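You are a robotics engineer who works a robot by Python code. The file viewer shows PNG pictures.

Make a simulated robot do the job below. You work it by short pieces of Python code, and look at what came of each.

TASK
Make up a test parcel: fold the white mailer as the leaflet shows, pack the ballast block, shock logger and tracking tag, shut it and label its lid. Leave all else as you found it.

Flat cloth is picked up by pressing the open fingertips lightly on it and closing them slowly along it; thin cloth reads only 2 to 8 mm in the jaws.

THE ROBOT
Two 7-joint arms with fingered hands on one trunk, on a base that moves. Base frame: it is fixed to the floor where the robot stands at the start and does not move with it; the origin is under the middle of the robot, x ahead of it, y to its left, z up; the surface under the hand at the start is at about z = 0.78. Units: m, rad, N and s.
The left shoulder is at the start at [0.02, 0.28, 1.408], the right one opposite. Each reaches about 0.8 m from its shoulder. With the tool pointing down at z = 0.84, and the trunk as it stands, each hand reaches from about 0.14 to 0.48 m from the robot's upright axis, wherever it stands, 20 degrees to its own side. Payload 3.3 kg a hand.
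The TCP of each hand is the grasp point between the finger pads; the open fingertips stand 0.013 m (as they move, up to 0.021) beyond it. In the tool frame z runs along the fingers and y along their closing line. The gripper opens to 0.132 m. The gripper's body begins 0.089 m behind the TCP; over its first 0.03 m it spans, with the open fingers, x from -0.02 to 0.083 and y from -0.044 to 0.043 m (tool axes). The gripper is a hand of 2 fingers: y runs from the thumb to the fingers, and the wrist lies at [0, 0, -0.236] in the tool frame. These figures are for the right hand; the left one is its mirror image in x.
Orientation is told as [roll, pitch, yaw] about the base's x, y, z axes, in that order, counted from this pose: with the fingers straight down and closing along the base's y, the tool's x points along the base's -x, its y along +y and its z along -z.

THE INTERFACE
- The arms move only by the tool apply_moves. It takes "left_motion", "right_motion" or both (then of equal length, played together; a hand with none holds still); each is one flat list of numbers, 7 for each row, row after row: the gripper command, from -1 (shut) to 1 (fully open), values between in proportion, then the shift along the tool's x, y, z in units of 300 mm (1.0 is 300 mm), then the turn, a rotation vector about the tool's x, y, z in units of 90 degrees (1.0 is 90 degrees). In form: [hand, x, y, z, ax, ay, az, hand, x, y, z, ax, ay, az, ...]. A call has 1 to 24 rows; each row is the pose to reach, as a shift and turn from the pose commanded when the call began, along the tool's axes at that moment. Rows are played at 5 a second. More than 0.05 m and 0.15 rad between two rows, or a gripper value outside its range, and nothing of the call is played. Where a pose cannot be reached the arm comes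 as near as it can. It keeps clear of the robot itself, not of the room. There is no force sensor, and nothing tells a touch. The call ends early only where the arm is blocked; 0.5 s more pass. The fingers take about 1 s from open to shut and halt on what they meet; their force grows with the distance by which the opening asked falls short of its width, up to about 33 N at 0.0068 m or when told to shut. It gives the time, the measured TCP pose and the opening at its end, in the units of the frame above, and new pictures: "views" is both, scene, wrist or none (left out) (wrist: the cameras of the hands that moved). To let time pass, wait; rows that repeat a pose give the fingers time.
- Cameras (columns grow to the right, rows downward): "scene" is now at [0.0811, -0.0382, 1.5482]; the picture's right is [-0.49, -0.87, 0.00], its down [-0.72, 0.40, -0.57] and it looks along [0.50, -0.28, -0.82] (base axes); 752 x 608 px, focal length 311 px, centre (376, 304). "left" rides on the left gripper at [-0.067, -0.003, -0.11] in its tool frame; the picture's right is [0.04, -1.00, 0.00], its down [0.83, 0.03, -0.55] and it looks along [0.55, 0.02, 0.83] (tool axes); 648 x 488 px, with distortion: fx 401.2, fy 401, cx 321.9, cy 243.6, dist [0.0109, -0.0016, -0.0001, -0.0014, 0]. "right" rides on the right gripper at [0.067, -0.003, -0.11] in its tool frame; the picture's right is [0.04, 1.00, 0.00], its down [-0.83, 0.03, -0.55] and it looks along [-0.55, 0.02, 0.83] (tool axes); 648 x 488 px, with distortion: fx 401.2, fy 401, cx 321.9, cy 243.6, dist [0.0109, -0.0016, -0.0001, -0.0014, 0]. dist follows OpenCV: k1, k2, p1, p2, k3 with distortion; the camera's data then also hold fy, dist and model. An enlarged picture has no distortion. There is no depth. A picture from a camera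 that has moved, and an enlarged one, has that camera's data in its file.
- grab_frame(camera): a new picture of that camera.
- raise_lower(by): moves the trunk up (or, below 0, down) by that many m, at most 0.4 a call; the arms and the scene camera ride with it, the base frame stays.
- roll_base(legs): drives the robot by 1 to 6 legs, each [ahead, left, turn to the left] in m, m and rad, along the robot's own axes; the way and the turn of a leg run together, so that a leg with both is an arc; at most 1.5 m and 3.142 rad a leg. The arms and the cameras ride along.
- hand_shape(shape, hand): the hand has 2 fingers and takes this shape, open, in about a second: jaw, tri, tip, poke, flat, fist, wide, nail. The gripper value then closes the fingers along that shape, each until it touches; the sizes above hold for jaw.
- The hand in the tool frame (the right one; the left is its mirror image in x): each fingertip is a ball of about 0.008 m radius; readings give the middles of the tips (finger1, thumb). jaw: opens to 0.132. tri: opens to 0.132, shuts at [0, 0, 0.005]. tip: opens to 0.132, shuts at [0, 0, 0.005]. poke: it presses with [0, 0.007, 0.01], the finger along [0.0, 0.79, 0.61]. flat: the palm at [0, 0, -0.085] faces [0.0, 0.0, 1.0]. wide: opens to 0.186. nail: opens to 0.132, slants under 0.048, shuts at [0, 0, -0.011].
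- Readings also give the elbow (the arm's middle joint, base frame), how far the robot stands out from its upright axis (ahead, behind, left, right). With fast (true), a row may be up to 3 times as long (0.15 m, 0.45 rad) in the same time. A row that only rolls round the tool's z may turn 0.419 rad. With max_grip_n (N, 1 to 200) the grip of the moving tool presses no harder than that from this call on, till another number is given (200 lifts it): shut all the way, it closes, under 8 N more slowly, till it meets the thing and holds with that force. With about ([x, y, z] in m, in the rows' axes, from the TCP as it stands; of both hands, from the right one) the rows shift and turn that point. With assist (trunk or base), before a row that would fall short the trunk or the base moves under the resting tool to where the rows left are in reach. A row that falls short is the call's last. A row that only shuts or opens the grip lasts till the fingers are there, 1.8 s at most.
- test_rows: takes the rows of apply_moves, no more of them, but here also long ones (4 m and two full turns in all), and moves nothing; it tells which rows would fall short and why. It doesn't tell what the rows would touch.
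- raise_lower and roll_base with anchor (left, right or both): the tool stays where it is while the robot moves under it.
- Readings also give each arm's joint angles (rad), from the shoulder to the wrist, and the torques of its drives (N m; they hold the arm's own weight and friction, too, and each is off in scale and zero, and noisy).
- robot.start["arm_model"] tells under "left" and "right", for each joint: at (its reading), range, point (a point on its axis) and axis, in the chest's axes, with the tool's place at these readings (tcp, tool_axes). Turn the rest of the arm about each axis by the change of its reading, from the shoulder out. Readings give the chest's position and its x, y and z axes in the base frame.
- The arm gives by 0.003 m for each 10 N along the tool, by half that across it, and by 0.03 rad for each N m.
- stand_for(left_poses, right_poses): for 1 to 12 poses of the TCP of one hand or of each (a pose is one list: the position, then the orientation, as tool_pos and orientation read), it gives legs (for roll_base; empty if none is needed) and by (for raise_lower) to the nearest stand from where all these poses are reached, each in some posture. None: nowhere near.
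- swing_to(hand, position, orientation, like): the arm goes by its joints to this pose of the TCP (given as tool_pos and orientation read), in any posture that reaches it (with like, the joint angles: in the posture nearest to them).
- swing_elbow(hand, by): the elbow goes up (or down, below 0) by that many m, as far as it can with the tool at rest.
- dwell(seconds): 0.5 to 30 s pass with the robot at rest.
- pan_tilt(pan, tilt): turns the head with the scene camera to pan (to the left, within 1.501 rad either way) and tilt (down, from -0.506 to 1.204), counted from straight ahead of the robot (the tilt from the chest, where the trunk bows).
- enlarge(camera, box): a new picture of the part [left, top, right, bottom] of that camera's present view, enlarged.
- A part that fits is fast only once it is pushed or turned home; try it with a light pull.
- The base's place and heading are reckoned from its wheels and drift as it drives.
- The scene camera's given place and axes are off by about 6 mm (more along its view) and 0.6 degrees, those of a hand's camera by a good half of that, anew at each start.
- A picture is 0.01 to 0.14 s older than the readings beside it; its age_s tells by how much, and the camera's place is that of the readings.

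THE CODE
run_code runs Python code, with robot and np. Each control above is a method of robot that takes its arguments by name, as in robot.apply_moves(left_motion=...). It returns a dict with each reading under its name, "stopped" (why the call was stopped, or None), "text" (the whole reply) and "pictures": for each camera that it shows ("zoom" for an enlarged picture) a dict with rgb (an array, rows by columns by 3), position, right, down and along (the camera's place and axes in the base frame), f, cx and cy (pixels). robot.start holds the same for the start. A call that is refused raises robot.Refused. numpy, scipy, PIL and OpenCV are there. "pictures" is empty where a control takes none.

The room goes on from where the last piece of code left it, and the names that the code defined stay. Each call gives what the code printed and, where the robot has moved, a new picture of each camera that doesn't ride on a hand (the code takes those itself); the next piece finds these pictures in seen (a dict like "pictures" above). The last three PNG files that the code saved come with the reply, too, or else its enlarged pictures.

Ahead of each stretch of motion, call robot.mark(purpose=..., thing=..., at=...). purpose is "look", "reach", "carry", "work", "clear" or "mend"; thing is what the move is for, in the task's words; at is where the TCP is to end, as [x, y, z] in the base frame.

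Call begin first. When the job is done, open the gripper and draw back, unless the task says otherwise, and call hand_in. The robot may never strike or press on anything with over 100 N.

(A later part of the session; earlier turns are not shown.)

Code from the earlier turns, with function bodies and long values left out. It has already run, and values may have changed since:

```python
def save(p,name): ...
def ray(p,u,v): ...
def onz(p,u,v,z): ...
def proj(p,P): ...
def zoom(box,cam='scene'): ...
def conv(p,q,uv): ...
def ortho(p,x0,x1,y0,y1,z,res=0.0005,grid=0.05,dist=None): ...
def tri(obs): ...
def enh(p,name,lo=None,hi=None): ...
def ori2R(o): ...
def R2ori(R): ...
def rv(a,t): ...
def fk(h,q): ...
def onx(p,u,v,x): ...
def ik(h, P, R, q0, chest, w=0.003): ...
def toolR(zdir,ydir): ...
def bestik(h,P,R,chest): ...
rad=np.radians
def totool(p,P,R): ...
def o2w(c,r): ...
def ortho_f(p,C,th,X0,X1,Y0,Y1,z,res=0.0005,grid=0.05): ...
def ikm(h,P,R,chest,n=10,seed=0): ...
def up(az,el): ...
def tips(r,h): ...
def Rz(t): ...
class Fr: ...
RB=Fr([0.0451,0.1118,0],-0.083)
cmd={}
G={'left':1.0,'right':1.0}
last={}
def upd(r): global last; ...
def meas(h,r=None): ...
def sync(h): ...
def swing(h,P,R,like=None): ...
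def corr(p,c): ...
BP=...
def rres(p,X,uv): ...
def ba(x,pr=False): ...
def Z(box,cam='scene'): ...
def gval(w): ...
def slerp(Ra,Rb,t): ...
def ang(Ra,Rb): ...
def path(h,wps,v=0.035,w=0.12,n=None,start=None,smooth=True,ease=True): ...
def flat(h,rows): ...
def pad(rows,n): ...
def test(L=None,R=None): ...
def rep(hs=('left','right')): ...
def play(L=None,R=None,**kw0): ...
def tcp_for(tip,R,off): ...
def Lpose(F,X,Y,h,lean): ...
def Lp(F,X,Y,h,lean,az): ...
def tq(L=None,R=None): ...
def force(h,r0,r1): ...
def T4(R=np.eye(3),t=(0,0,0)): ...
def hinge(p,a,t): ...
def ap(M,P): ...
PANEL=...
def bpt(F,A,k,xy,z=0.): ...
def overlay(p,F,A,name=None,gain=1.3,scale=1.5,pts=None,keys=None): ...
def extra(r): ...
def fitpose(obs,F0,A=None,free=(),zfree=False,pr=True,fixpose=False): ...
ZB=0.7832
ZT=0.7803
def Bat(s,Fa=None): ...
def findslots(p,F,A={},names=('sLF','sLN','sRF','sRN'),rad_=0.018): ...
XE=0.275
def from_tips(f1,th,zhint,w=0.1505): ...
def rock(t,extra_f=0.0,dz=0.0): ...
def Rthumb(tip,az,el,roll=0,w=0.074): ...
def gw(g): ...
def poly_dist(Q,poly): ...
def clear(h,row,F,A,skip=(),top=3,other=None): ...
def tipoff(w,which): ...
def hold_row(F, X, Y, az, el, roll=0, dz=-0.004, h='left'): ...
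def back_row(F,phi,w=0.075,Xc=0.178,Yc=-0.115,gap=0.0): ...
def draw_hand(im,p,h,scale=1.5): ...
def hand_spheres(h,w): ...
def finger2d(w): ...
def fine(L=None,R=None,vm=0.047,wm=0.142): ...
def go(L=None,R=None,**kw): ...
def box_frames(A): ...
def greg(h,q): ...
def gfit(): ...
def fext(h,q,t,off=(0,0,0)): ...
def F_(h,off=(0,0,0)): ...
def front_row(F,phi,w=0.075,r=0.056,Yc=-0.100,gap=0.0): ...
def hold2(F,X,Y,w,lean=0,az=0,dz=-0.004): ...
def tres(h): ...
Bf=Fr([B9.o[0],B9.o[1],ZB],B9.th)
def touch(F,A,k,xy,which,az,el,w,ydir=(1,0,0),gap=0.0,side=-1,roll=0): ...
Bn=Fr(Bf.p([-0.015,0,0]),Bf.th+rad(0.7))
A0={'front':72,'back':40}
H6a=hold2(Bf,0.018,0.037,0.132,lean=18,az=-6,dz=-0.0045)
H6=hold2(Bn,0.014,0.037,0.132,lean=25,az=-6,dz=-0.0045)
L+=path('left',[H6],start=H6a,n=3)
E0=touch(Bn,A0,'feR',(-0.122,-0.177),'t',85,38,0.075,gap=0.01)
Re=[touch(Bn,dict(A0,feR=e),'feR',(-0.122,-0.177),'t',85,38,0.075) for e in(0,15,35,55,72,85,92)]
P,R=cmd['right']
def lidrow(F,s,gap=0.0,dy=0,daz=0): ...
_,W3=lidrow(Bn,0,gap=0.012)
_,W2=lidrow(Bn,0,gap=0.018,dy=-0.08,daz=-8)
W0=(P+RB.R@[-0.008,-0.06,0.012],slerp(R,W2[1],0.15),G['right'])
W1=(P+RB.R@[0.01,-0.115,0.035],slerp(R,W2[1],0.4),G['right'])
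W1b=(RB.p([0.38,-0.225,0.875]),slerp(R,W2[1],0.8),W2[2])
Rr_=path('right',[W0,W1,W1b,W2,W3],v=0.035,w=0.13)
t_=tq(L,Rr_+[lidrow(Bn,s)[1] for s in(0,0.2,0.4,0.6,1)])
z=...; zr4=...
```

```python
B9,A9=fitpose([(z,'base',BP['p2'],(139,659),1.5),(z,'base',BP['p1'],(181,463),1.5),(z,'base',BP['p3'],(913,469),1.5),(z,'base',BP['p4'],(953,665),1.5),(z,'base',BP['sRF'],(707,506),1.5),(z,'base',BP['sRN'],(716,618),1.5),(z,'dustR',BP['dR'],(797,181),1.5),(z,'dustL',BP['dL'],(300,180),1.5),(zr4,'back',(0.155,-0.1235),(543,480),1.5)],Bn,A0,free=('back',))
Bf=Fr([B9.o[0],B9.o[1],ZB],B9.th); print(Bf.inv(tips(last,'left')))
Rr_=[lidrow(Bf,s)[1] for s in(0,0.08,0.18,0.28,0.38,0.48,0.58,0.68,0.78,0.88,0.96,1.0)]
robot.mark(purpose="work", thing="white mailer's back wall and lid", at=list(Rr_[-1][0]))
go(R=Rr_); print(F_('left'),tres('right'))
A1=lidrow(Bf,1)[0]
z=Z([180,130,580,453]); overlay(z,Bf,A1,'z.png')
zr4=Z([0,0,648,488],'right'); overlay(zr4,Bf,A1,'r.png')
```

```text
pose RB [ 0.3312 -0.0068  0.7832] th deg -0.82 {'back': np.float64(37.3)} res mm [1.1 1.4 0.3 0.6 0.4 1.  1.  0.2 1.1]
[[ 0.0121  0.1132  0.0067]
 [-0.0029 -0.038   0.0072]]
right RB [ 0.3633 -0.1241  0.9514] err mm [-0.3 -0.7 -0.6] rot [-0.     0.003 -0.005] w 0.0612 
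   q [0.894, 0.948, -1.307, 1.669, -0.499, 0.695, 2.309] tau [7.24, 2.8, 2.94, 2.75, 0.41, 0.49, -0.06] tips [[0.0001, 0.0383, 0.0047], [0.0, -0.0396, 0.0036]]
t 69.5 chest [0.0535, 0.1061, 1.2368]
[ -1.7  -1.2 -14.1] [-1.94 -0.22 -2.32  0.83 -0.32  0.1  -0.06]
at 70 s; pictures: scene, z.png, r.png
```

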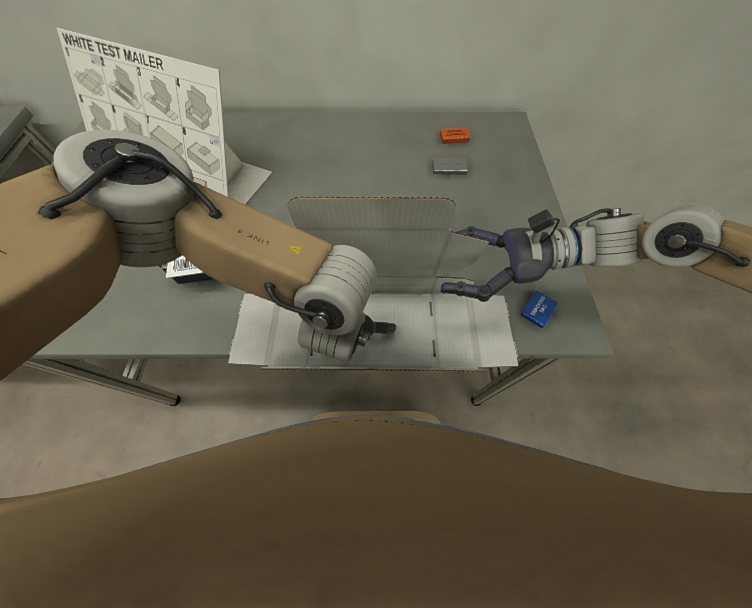

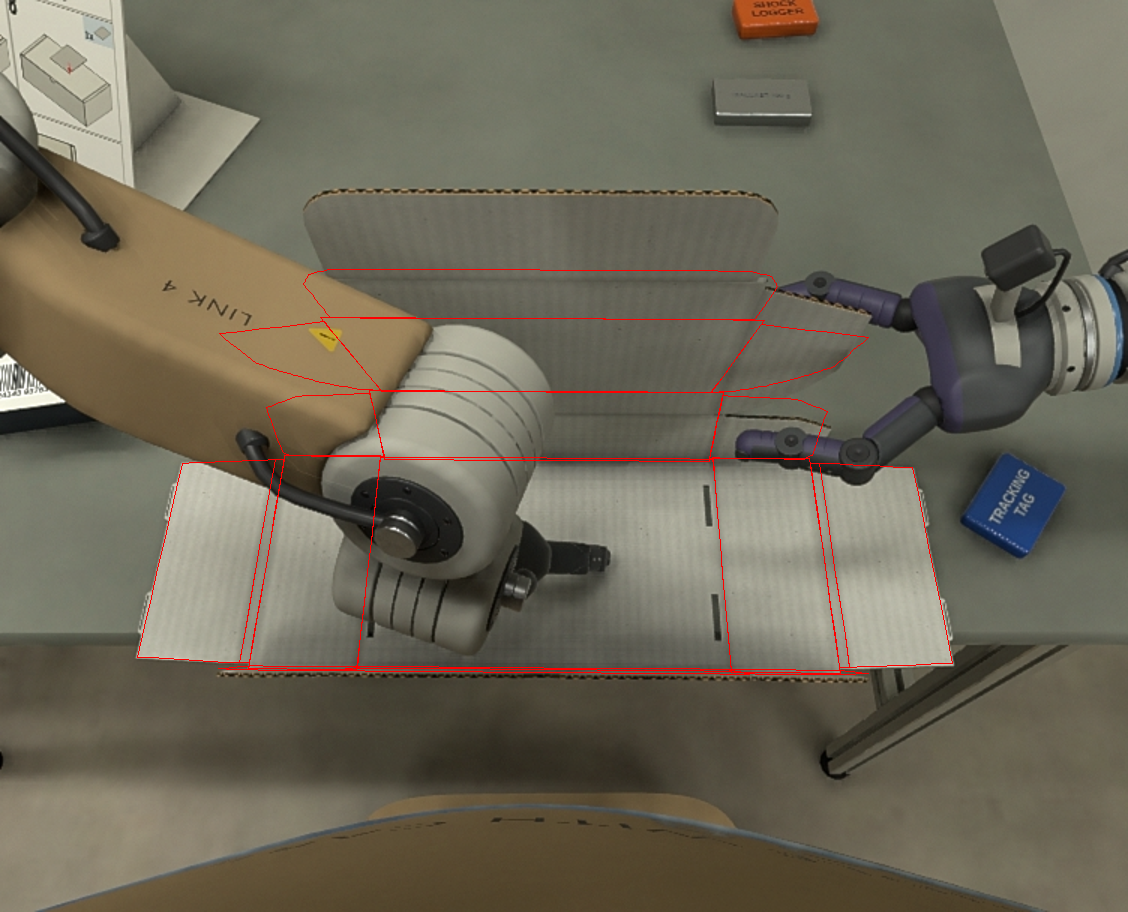

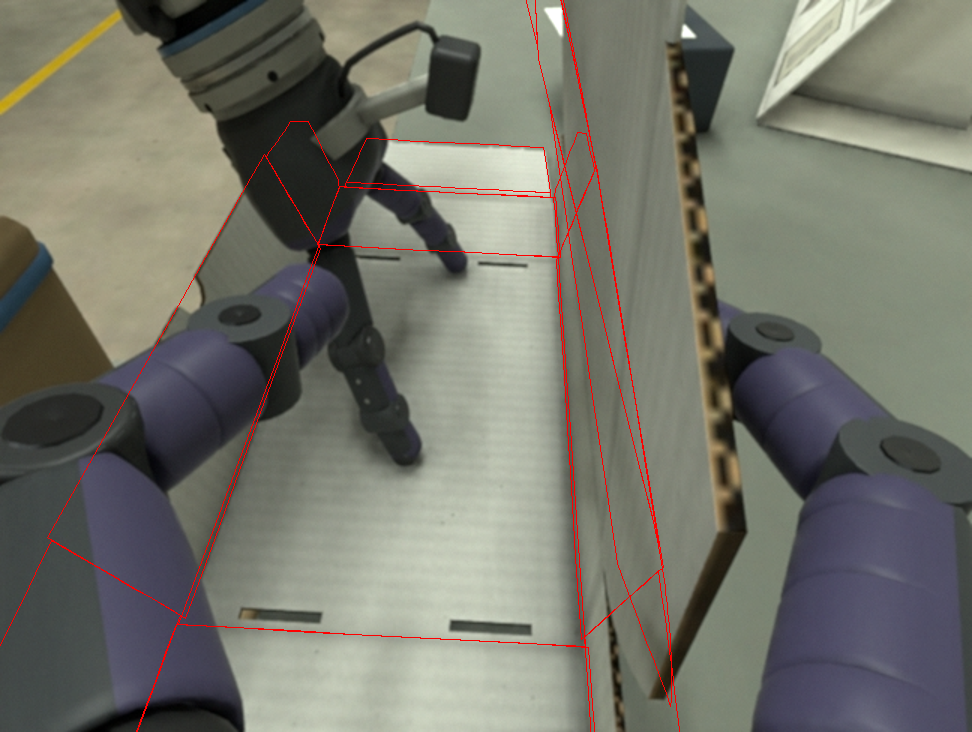

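```python
obs=[(z,'base',BP['p2'],(138,657),1.5),(z,'base',BP['p3'],(912,467),1.5),(z,'base',BP['p4'],(953,664),1.5),(z,'base',BP['sRF'],(707,505),1.5),(z,'dustR',BP['dR'],(871,316),1.5),(z,'lid',(0.314,-0.115),(769,281),1.5),(z,'beR',(0.137,-0.2),(830,428),1.5),(z,'back',(0.155,-0.1235),(725,416),1.5),(z,'tuck',(0.381,-0.092),(742,196),1.5),(z,'tuck',(0.381,0.092),(333,194),1.5),
(zr4,'dustR',BP['dR'],(720,531),1.5),(zr4,'dustR',(0.307,-0.115),(668,43),1.5),(zr4,'dustR',(0.225,-0.179),(651,697),1.5),(zr4,'base',BP['sRF'],(490,627),1.5)]
B9,A9=fitpose(obs,Bf,dict(A1,back=90,lid=10),free=('back','lid','dustR','tuck'))
```

```text
pose RB [ 0.3314 -0.0068  0.7832] th deg -0.79 {'back': np.float64(93.4), 'lid': np.float64(3.1), 'dustR': np.float64(1.7), 'tuck': np.float64(0.9)} res mm [0.3 0.7 0.7 0.4 0.4 1.9 0.2 0.8 2.4 0.3 0.3 0.7 0.5 1.3]
at 70 s; pictures: none, as the robot has not moved
```

```python
from scipy.optimize import minimize
def dists(h,row,F,A,other=None):
    P,R,g=row; C,r,nm=hand_spheres(h,gw(g)); W=P+C@R.T; Q=F.inv(W); M=box_frames(A)
    D={k:poly_dist(ap(np.linalg.inv(M[k]),Q),poly)-r for k,poly in PANEL.items()}
    Wr=RB.inv(W); D['table']=np.where(Wr[:,0]>XE,Wr[:,2]-ZT,np.where(Wr[:,2]>ZT,np.hypot(XE-Wr[:,0],Wr[:,2]-ZT),XE-Wr[:,0]))-r
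    lo=np.array([0.41,0.30,0.7]); hi=np.array([0.57,0.45,ZT+0.08]); D['disp']=np.linalg.norm(np.maximum(0,np.maximum(lo-Wr,Wr-hi)),axis=1)-r
    return D,np.array(nm)
def hook_row(F,phi,Xt,Yt,Xf,Yf,spin,low='t',gap=0.0,dz=0.0):
    A={'back':phi}; a=F.p([Xt,Yt,0.008+dz]); b=bpt(F,A,'dustL',(Xf,Yf),-0.0115-gap)
    y=(b-a); L_=np.linalg.norm(y); y/=L_; w=L_-0.017
    z0=np.array([0,0,-1.]); z0-=y*(z0@y); z0/=np.linalg.norm(z0); z=rv(y,rad(spin))@z0
    R=toolR(z,y if low=='t' else -y); return ((a+b)/2-R@[0,0,0.005],R,gval(w)),w
res=[]
for low in('t','f'):
  for Xt,Yt in[(0.06,0.075),(0.045,0.08),(0.06,0.09),(0.03,0.085)]:
    out=[]
    for phi in(62,75,89):
        best=None
        for Xf,Yf in[(0.18,0.135),(0.19,0.147),(0.205,0.157),(0.19,0.13),(0.175,0.125),(0.21,0.14)]:
            for spin in range(-110,111,10):
                row,w=hook_row(Bf,phi,Xt,Yt,Xf,Yf,spin,low)
                if w>0.132 or (Bf.R.T@row[1][:,2])[1]>0: continue
                D,nm=dists('left',row,Bf,{'back':phi,'front':72}); m=~np.isin(nm,['ttip','ftip','tdist','fdist'])
                sc=min(v[m].min() for v in D.values())
                if best is None or sc>best[0]: best=(round(sc*1000,1),Xf,Yf,spin,round(w,3),(Bf.R.T@row[1][:,2]).round(2))
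        out.append(best)
    print(low,Xt,Yt); [print('   ',o) for o in out]
```

```text
t 0.06 0.075
    (np.float64(-1.5), 0.175, 0.125, -30, np.float64(0.096), array([ 0.71, -0.12, -0.69]))
    (np.float64(0.2), 0.205, 0.157, -50, np.float64(0.132), array([ 0.89, -0.1 , -0.45]))
    (np.float64(-0.0), 0.21, 0.14, -60, np.float64(0.122), array([ 0.96, -0.03, -0.26]))
t 0.045 0.08
    (np.float64(-1.7), 0.175, 0.125, -20, np.float64(0.104), array([ 0.62, -0.07, -0.78]))
    (np.float64(-2.5), 0.175, 0.125, -30, np.float64(0.097), array([ 0.77, -0.11, -0.63]))
    (np.float64(-0.0), 0.205, 0.157, -60, np.float64(0.129), array([ 0.94, -0.14, -0.31]))
t 0.06 0.09
    (np.float64(0.1), 0.205, 0.157, -30, np.float64(0.129), array([ 0.75, -0.06, -0.66]))
    (np.float64(0.1), 0.205, 0.157, -50, np.float64(0.124), array([ 0.89, -0.17, -0.42]))
    (np.float64(-0.1), 0.21, 0.14, -60, np.float64(0.116), array([ 0.97, -0.12, -0.23]))
t 0.03 0.085
    (np.float64(-1.6), 0.175, 0.125, -20, np.float64(0.114), array([ 0.58, -0.15, -0.8 ]))
    (np.float64(-3.0), 0.175, 0.125, -20, np.float64(0.105), array([ 0.69, -0.06, -0.73]))
    (np.float64(-0.5), 0.21, 0.14, -40, np.float64(0.128), array([ 0.89, -0.08, -0.45]))
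f 0.06 0.075
    (np.float64(-1.5), 0.175, 0.125, -30, np.float64(0.096), array([ 0.71, -0.12, -0.69]))
    (np.float64(0.2), 0.205, 0.157, -50, np.float64(0.132), array([ 0.89, -0.1 , -0.45]))
    (np.float64(-0.0), 0.21, 0.14, -60, np.float64(0.122), array([ 0.96, -0.03, -0.26]))
f 0.045 0.08
    (np.float64(-1.7), 0.175, 0.125, -20, np.float64(0.104), array([ 0.62, -0.07, -0.78]))
    (np.float64(-2.5), 0.175, 0.125, -30, np.float64(0.097), array([ 0.77, -0.11, -0.63]))
    (np.float64(-0.0), 0.205, 0.157, -60, np.float64(0.129), array([ 0.94, -0.14, -0.31]))
f 0.06 0.09
    (np.float64(0.1), 0.205, 0.157, -30, np.float64(0.129), array([ 0.75, -0.06, -0.66]))
    (np.float64(0.1), 0.205, 0.157, -50, np.float64(0.124), array([ 0.89, -0.17, -0.42]))
    (np.float64(-0.1), 0.21, 0.14, -60, np.float64(0.116), array([ 0.97, -0.12, -0.23]))
f 0.03 0.085
    (np.float64(-1.6), 0.175, 0.125, -20, np.float64(0.114), array([ 0.58, -0.15, -0.8 ]))
    (np.float64(-3.0), 0.175, 0.125, -20, np.float64(0.105), array([ 0.69, -0.06, -0.73]))
    (np.float64(-0.5), 0.21, 0.14, -40, np.float64(0.128), array([ 0.89, -0.08, -0.45]))
at 70 s; pictures: none, as the robot has not moved
```

```python
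Bf=Fr([B9.o[0],B9.o[1],ZB],B9.th)
Bn=Fr(Bf.p([-0.011,0,0]),Bf.th+rad(0.6))
P,R=cmd['left']; Rn=Rz(rad(0.9))@R; H7=(P+Bf.R@[-0.0135,0,-0.0005],Rn,1)
L=path('left',[H7],n=5)
def lidlow(F,phi,X,gap=0.0):
    u=(phi-40)/53
    return touch(F,{'back':phi,'lid':2*u},'lid',(X,-0.110),'f',78+14*u,2+12*u,0.06,gap=gap,roll=25*max(0,1-1.4*u))
Rr_=[lidlow(Fr(Bf.o+(Bn.o-Bf.o)*min(1,i/5),Bf.th),p,X) for i,(p,X) in enumerate([(90,0.255),(83,0.252),(75,0.245),(67,0.235),(59,0.224),(51,0.213),(44,0.205),(38,0.2)],1)]
A0={'front':71,'back':38}
def bear(F,e,A=A0,gap=0.0,Xe=0.128,Ye=-0.177): 
    return touch(F,dict(A,beR=e),'beR',(Xe,Ye),'f',88,np.interp(e,[0,60],[16,26]),0.07,gap=gap,roll=np.interp(e,[0,60],[12,0]))
E0=bear(Bn,0,gap=0.006)
Wm=touch(Bn,A0,'lid',(0.165,-0.17),'f',82,9,0.065,gap=0.012,roll=18)
Rr_+=path('right',[Wm,E0],start=Rr_[-1],v=0.025)
for b in Rr_[7:]: print(clear('right',b,Bn,A0,other=H7,top=4))
for e in(0,20,40,60,80,100,115): print(e,RB.inv(bear(Bn,e)[0]),clear('right',bear(Bn,e),Bn,dict(A0,beR=e),skip=('ftip',),other=H7,top=4))
print(tq(L,Rr_+[bear(Bn,e) for e in(30,60,90,115)]))
```

```text
ftip-lid -1, fhub2-dustR -1, ftip-dustR -0, fdist-dustR -0
ftip-dustR 1, fhub2-dustR 1, fdist-dustR 2, ftip-lid 3
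ftip-dustR 5, fdist-dustR 6, fhub2-dustR 6, fmid-dustR 13
ftip-dustR 12, fdist-dustR 17, ftip-beR 18, fdist-beR 19
ftip-beR 10, fdist-beR 11, fhub2-beR 13, fmid-beR 19
fhub2-beR 5, fdist-beR 7, ftip-beR 7, fmid-beR 9
fhub2-beR 3, fdist-beR 5, fmid-beR 6, ftip-beR 6
0 [ 0.4015 -0.1849  0.8118] fhub2-beR -3, fdist-beR -1, fmid-beR 1, fdist-table 16
20 [ 0.3893 -0.1855  0.8239] fdist-beR 2, fhub2-beR 3, fmid-beR 8, fhub1-beR 23
40 [ 0.378  -0.1799  0.8353] fdist-beR 5, fhub2-beR 8, fmid-beR 15, fhub1-beR 29
60 [ 0.369  -0.169   0.8442] fdist-beR 7, fhub2-beR 12, fmid-beR 21, ttip-beR 31
80 [ 0.3631 -0.1527  0.8518] fdist-beR 9, fhub2-beR 16, fmid-beR 26, ttip-beR 32
100 [ 0.361  -0.1341  0.8545] fdist-beR 10, fhub2-beR 18, fmid-beR 29, ttip-beR 35
115 [ 0.3621 -0.12    0.8532] fdist-beR 10, fhub2-beR 17, fmid-beR 28, ttip-beR 40
every row is in reach
at 70 s; pictures: scene
```

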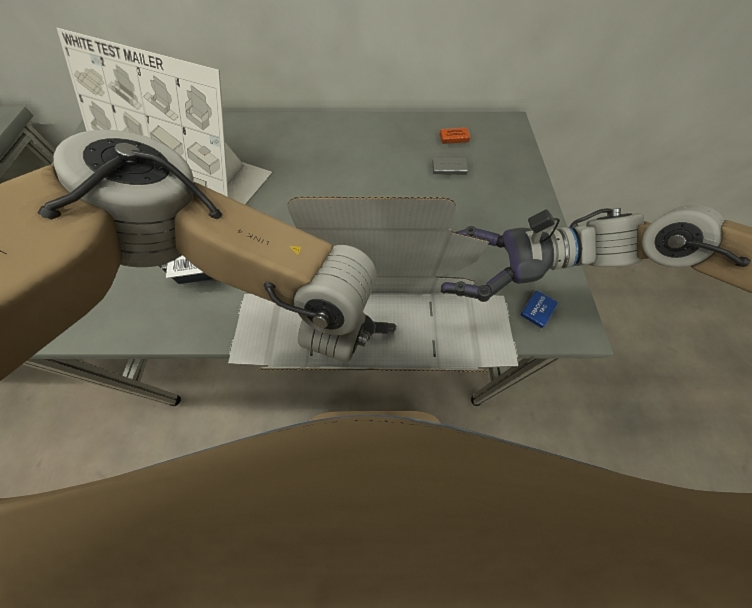

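```python
robot.mark(purpose="reach", thing="white mailer's right back ear", at=list(E0[0]))
go(L,Rr_[:9]); print(F_('left'))
z=Z([180,130,580,453]); overlay(z,Bn,A0,'z.png')
zr4=Z([0,0,648,488],'right'); overlay(zr4,Bn,A0,'r.png')
```

```text
left RB [0.3238 0.0294 0.7962] err mm [ 4.  -1.5  6.5] rot [ 0.002 -0.013 -0.008] w 0.132 
   q [1.326, -0.188, -2.03, 1.733, -1.358, -0.752, -1.243] tau [1.23, -3.38, 1.11, 2.58, 1.47, 2.98, 0.12] tips [[-0.0003, 0.0712, 0.0069], [0.0002, -0.0736, 0.0052]]
right RB [ 0.4615 -0.1268  0.8559] err mm [ 0.4 -0.8 -1.3] rot [ 0.    -0.003 -0.006] w 0.06 
   q [0.752, 0.501, -1.23, 0.77, -0.419, 1.084, 2.473] tau [8.69, 2.07, 2.13, 2.71, 0.36, 0.46, -0.08] tips [[0.0001, 0.0382, 0.005], [0.0, -0.0396, 0.0036]]
t 72.0 chest [0.054, 0.1071, 1.2366]
[ -6.7  -1.  -19.6]
at 72 s; pictures: scene, z.png, r.png
```

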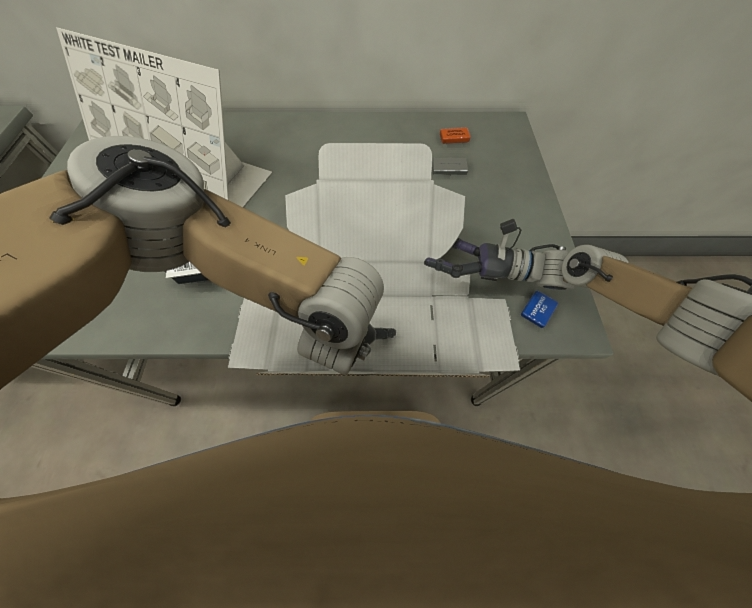

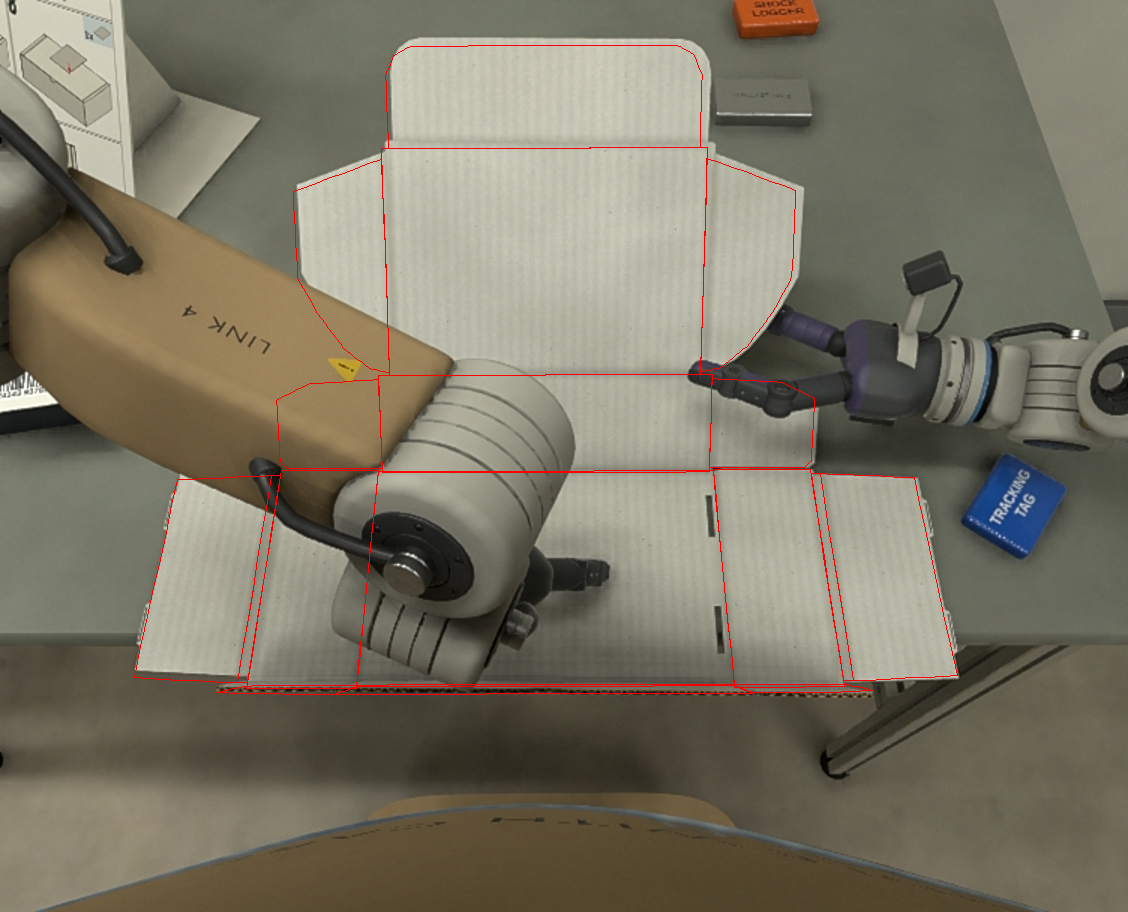

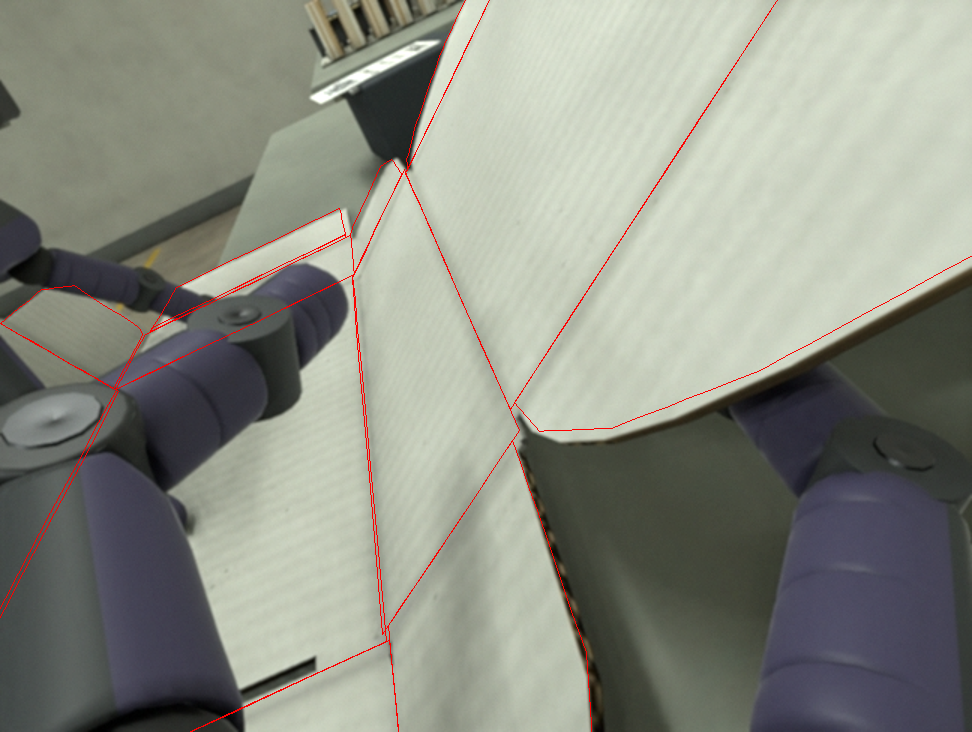

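```python
B9,A9=fitpose([(z,'base',BP['p2'],(135,670),1.5),(z,'base',BP['p1'],(179,475),1.5),(z,'base',BP['p3'],(918,478),1.5),(z,'base',BP['p4'],(957,677),1.5),(z,'base',BP['sRF'],(710,516),1.5),(z,'base',BP['sRN'],(719,629),1.5),(z,'dustR',BP['dR'],(803,187),1.5),(z,'dustL',BP['dL'],(294,184),1.5),(zr4,'back',(0.155,-0.1235),(526,438),1.5)],Bn,A0,free=('back','lid'))
Bf=Fr([B9.o[0],B9.o[1],ZB],B9.th); A0={'front':71,'back':A9['back'],'lid':A9['lid']}
print(ap(np.linalg.inv(box_frames(A0)['lid']),Bf.inv(tips(last,'right'))))
P,R=cmd['left']; H7=(P+RB.R@[0.003,-0.001,0.002],R,1)
E0=bear(Bf,0,A0,gap=0.007); Wm=touch(Bf,A0,'lid',(0.165,-0.17),'f',82,9,0.065,gap=0.013,roll=18)
Rr_=path('right',[Wm,E0],v=0.025)+[bear(Bf,e,A0) for e in(8,24,42,60,78,95,108,115)]
robot.mark(purpose="work", thing="white mailer's right back ear", at=list(Rr_[-1][0]))
go([H7],Rr_); print(F_('left'),tres('right'))
A1=dict(A0,beR=115)
z=Z([340,230,560,400]); overlay(z,Bf,A1,'z.png')
zr4=Z([0,0,648,488],'right'); overlay(zr4,Bf,A1,'r.png')
```

```text
pose RB [ 0.3226 -0.0073  0.7832] th deg -0.79 {'back': np.float64(38.0), 'lid': np.float64(4.4)} res mm [0.5 1.5 1.4 0.4 0.3 0.5 1.2 1.6 0.9]
[[ 0.1907 -0.1206 -0.0157]
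 [ 0.1608 -0.1059  0.0545]]
left RB [0.322  0.0285 0.7953] err mm [-0.7 -1.4  3.6] rot [-0.001 -0.003 -0.006] w 0.131 
   q [1.325, -0.183, -2.028, 1.723, -1.339, -0.744, -1.265] tau [6.63, -1.44, 1.91, 1.69, 0.27, 1.17, 0.03] tips [[-0.0006, 0.0744, 0.0045], [-0.0004, -0.074, 0.0041]]
right RB [ 0.3625 -0.1204  0.8523] err mm [-0.7  0.7 -0.9] rot [ 0.005  0.002 -0.004] w 0.0689 
   q [0.911, 0.862, -1.534, 1.583, -0.394, 0.489, 2.236] tau [7.24, 2.34, 3.11, 3.78, 0.72, 0.42, -0.08] tips [[0.0002, 0.0423, 0.005], [0.0006, -0.0425, 0.0043]]
t 75.3 chest [0.0539, 0.1074, 1.2385]
[-2.1  0.9 -9. ] [-1.93 -0.2  -1.72  1.83  0.04  0.04 -0.08]
at 75 s; pictures: scene, z.png, r.png
```

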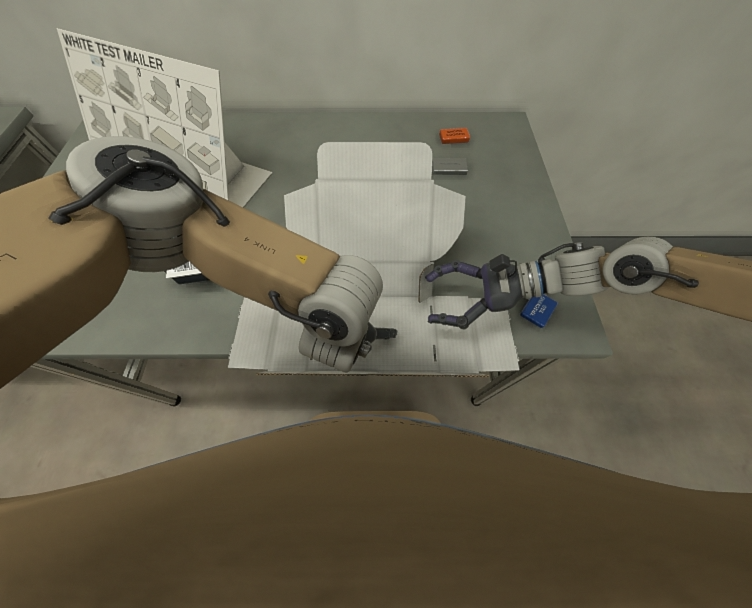

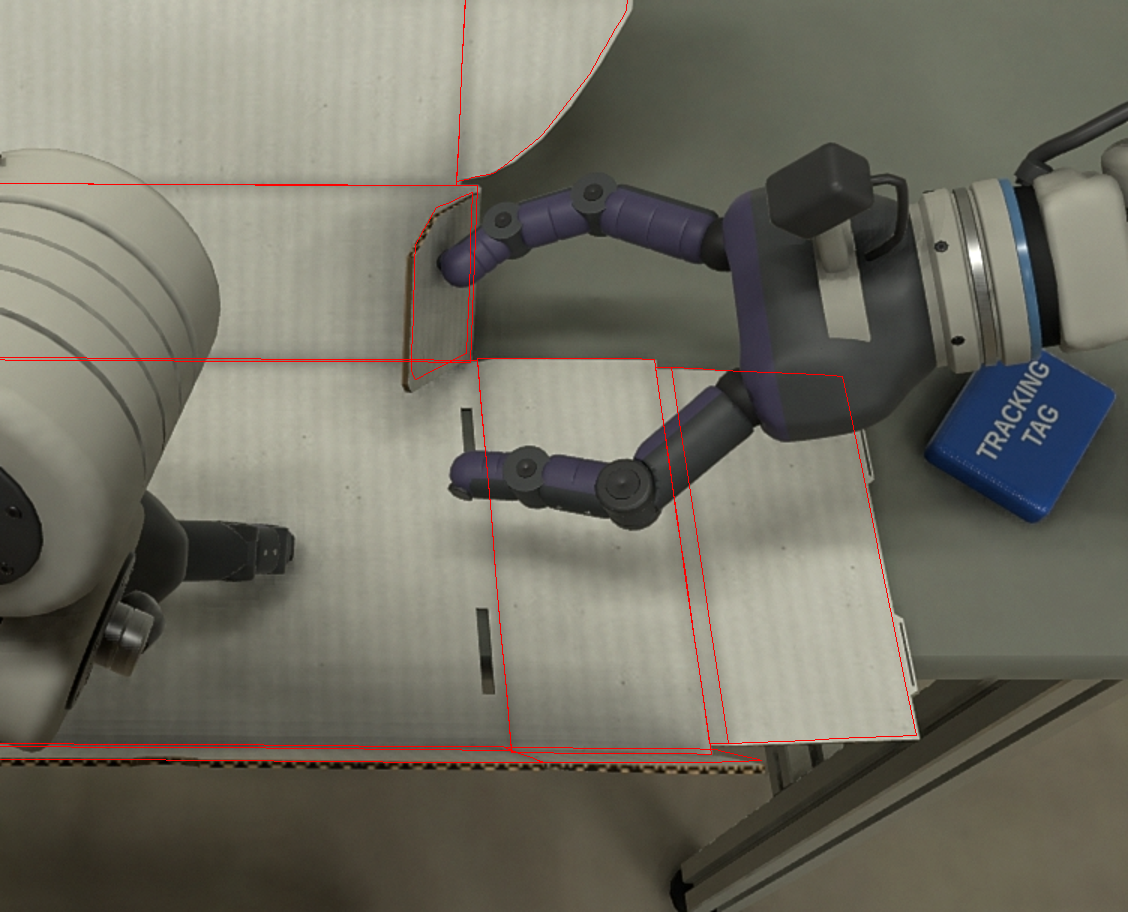

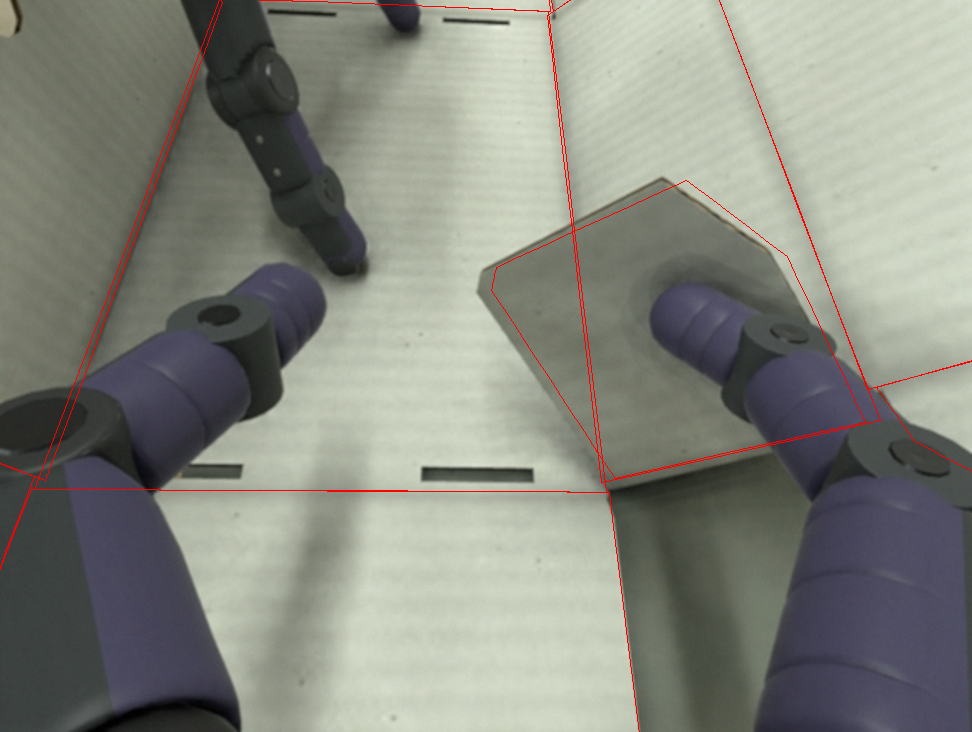

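```python
def fear(F,e,A,gap=0.0,Xe=-0.124,Ye=-0.177): 
    return touch(F,dict(A,feR=e),'feR',(Xe,Ye),'t',90,28,0.07,gap=gap)
A1=dict(A0,beR=72)
P,R=cmd['right']; g=G['right']
F0=fear(Bf,0,A0,gap=0.008)
W1=(P+Bf.R@[0,-0.055,-0.004],R,g); W2=(P+Bf.R@[-0.05,-0.105,-0.012],slerp(R,F0[1],0.5),g); W3=(F0[0]+Bf.R@[-0.002,-0.052,0.006],F0[1],g)
Rr_=path('right',[W1,W2,W3,F0],v=0.028)
for b in Rr_: print(clear('right',b,Bf,A1,other=H7,top=3))
robot.mark(purpose="reach", thing="white mailer's right front ear", at=list(F0[0]))
go(R=Rr_)
z=Z([340,230,560,400]); overlay(z,Bf,A1,'z.png')
zr4=Z([0,0,648,488],'right'); overlay(zr4,Bf,A1,'r.png')
```

```text
fhub2-beR -10, fdist-beR -4, fmid-beR -0
ftip-beR 1, fdist-beR 9, fhub2-beR 15
ftip-beR 21, fdist-beR 29, fhub2-beR 36
ftip-beR 38, fdist-beR 47, ttip-sideR 51
ttip-feR 39, tdist-feR 40, thub2-feR 41
ttip-feR 21, tdist-feR 26, thub2-feR 31
ttip-feR 13, tdist-feR 22, thub2-feR 29
ttip-feR 9, tdist-feR 17, thub2-feR 23
ttip-feR 8, tdist-feR 8, thub2-feR 9
ttip-feR 8, thub2-feR 8, tdist-feR 8
right RB [ 0.2498 -0.186   0.817 ] err mm [-1.2  1.7 -0.9] rot [ 0.007  0.001 -0.008] w 0.0691 
   q [0.735, 1.131, -1.632, 1.787, -0.284, 0.494, 2.054] tau [5.15, 4.42, 2.23, 3.88, 0.48, 0.43, -0.05] tips [[0.0008, 0.0432, 0.0056], [0.0006, -0.0425, 0.0043]]
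t 77.8 chest [0.0525, 0.1061, 1.2377]
at 78 s; pictures: scene, z.png, r.png
```

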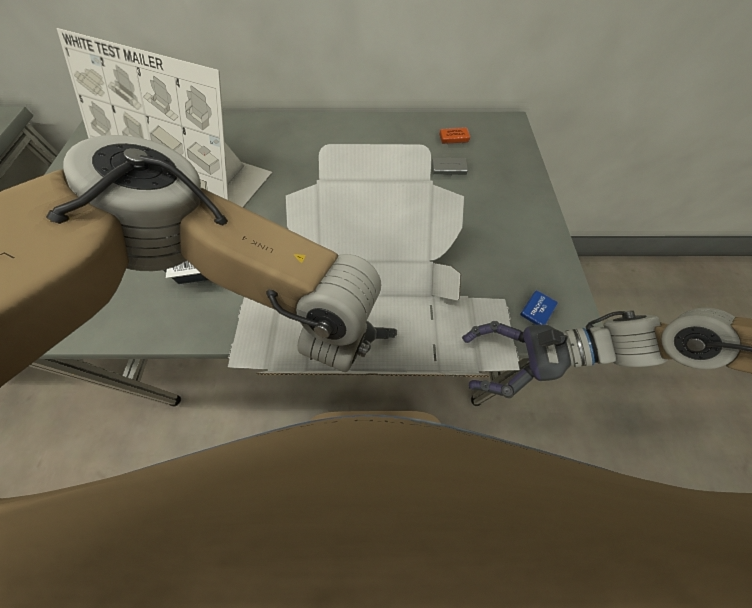

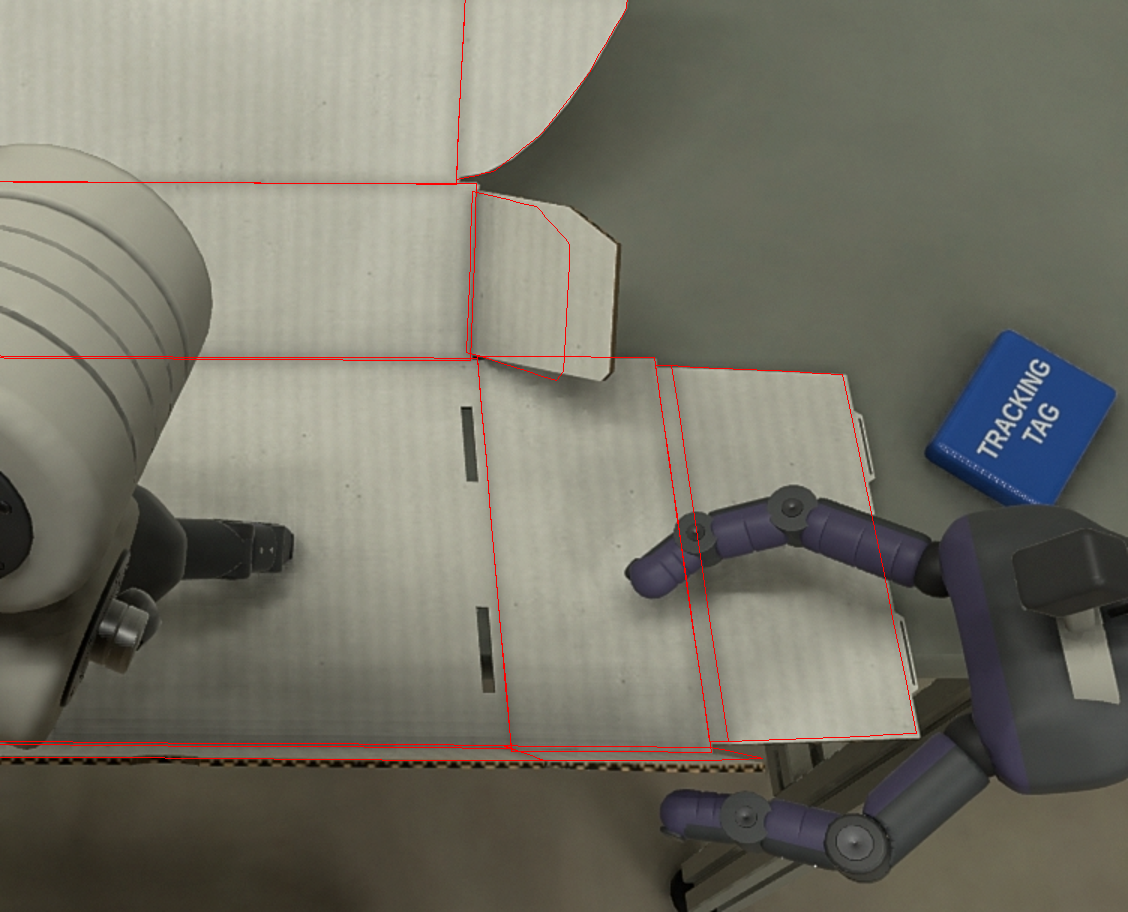

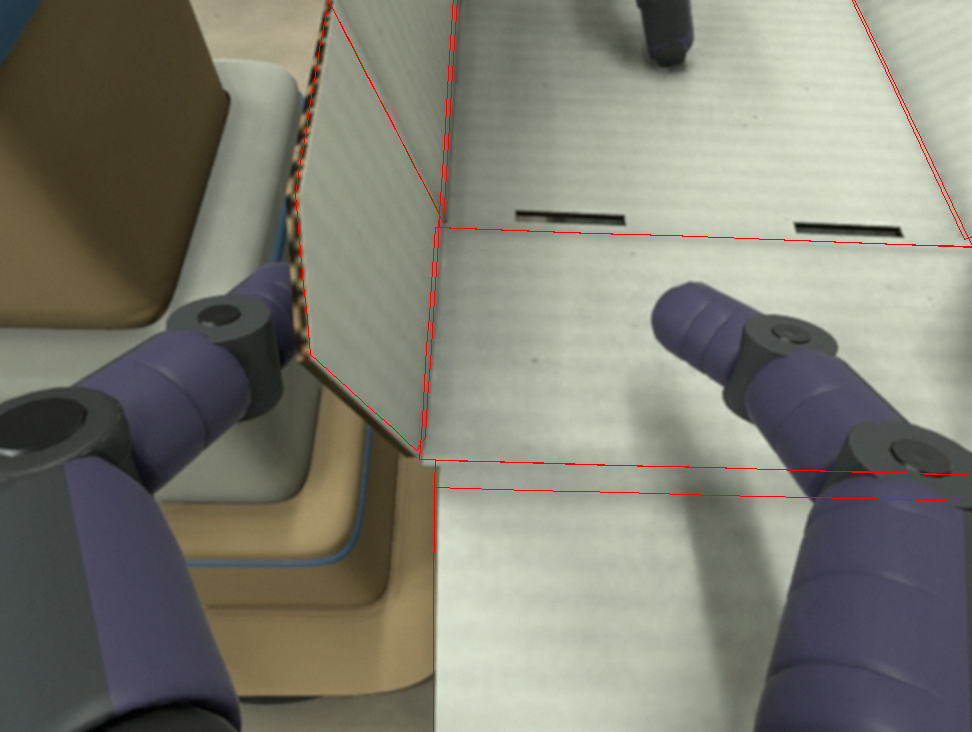

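```python
B9,A9=fitpose([(z,'base',BP['p3'],(847,375),1.5),(z,'base',BP['p4'],(919,737),1.5),(z,'base',BP['sRF'],(469,444),1.5),(z,'beR',(0.137,-0.2),(616,245),1.5),(z,'beR',(0.149,-0.175),(570,208),1.5),(z,'beR',(0.0855,-0.195),(602,381),1.5),(z,'back',(0.155,-0.1235),(478,184),1.5),(zr4,'base',BP['sRF'],(848,230),1.5),(zr4,'feR',(-0.137,-0.2),(308,356),1.5)],Bf,A1,free=('back','beR','front'),fixpose=True)
A1=dict(A0,back=A9['back'],beR=A9['beR'],front=A9['front'])
def fear(F,e,A,gap=0.0,Xe=-0.124,Ye=-0.177): 
    return touch(F,dict(A,feR=e),'feR',(Xe,Ye),'t',np.interp(e,[0,130],[90,84]),28,np.interp(e,[0,60],[0.07,0.025]),gap=gap)
Rr_=[fear(Bf,e,A1) for e in(4,18,34,50,68,86,102,116,126,129)]
for e,b in zip((4,18,34,50,68,86,102,116,126,129),Rr_): print(e,clear('right',b,Bf,dict(A1,feR=e),skip=('ttip',),other=H7,top=4))
```

```text
pose RB [ 0.3226 -0.0073  0.7832] th deg -0.79 {'back': np.float64(39.0), 'beR': np.float64(55.5), 'front': np.float64(70.5)} res mm [1.7 1.4 0.7 0.9 0.3 0.9 0.1 2.6 0.2]
4 tdist-feR 1, thub2-feR 1, tmid-feR 5, thub1-feR 20
18 tdist-feR 4, thub2-feR 7, tmid-feR 13, thub1-feR 27
34 tdist-feR 6, thub2-feR 12, tmid-feR 20, ftip-feR 29
50 tdist-feR 8, ftip-feR 13, thub2-feR 15, fdist-feR 18
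68 ftip-feR 5, tdist-feR 9, fdist-feR 13, thub2-feR 16
86 tdist-feR 8, ftip-feR 9, thub2-feR 15, fdist-feR 19
102 tdist-feR 7, thub2-feR 13, ftip-feR 16, tmid-feR 20
116 tdist-feR 6, thub2-feR 9, tmid-feR 15, ftip-feR 22
126 tdist-feR 5, thub2-feR 7, tmid-feR 11, thub1-feR 16
129 tdist-feR 4, thub2-feR 6, tmid-feR 10, thub1-feR 13
at 78 s; pictures: none, as the robot has not moved
```

```python
def fear(F,e,A,gap=0.0,Xe=-0.124,Ye=-0.177): 
    return touch(F,dict(A,feR=e),'feR',(Xe,Ye),'t',np.interp(e,[0,130],[90,88]),28,np.interp(e,[0,70],[0.07,0.04]),gap=gap)
Rr_=[fear(Bf,e,A1) for e in(4,18,34,50,68,86,102,115,124,127)]
robot.mark(purpose="work", thing="white mailer's right front ear", at=list(Rr_[-1][0]))
go(R=Rr_); print(tres('right'))
zr4=Z([0,0,648,488],'right'); overlay(zr4,Bf,dict(A1,feR=127),'r0.png')
Rr_=[fear(Bf,e,A1) for e in(120,105,88,72,58)]
b=Rr_[-1]; Wu=(b[0]+Bf.R@[0.03,-0.045,0.03],slerp(b[1],Bf.r(toolR(up(90,16),[1,0,0])),0.7),gval(0.06))
Rr_+=path('right',[(b[0]+Bf.R@[0.0,-0.02,0.004],b[1],b[2]),Wu],start=b,v=0.025)
A2=dict(A1,feR=62)
for b in Rr_[4:]: print(clear('right',b,Bf,A2,top=3))
robot.mark(purpose="reach", thing="white mailer's right ears", at=list(Rr_[-1][0]))
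go(R=Rr_)
z=Z([340,230,560,400]); overlay(z,Bf,A2,'z.png')
zr4=Z([0,0,648,488],'right'); overlay(zr4,Bf,A2,'r.png')
```

```text
right RB [ 0.2996 -0.1101  0.8395] err mm [ 0.1  1.3 -0.8] rot [-0.001  0.    -0.004] w 0.0409 
   q [0.827, 0.946, -1.588, 1.815, -0.314, 0.297, 2.211] tau [5.98, 2.46, 2.71, 4.39, 0.71, 0.41, -0.05] tips [[-0.0001, 0.0287, 0.0053], [0.0003, -0.0288, 0.0043]]
t 80.3 chest [0.0528, 0.1063, 1.2381]
[-1.59 -0.39 -1.62  1.86  0.04  0.03 -0.05]
ttip-feR 4, tdist-feR 12, thub2-feR 19
ttip-feR 13, tdist-feR 22, ftip-feR 25
ttip-feR 22, tdist-feR 31, ftip-beR 31
ttip-feR 31, ftip-beR 35, tdist-feR 41
ttip-feR 37, ftip-beR 39, fdist-beR 46
right RB [ 0.3225 -0.2166  0.8662] err mm [-0.   0.8 -1. ] rot [-0.002  0.003 -0.006] w 0.0592 
   q [0.85, 1.1, -1.548, 1.553, -0.379, 0.827, 2.11] tau [5.92, 4.24, 2.81, 2.52, 0.55, 0.43, -0.07] tips [[0.0001, 0.038, 0.0055], [-0.0008, -0.0375, 0.0051]]
t 82.7 chest [0.0528, 0.106, 1.2381]
at 83 s; pictures: scene, r0.png, z.png, r.png
```

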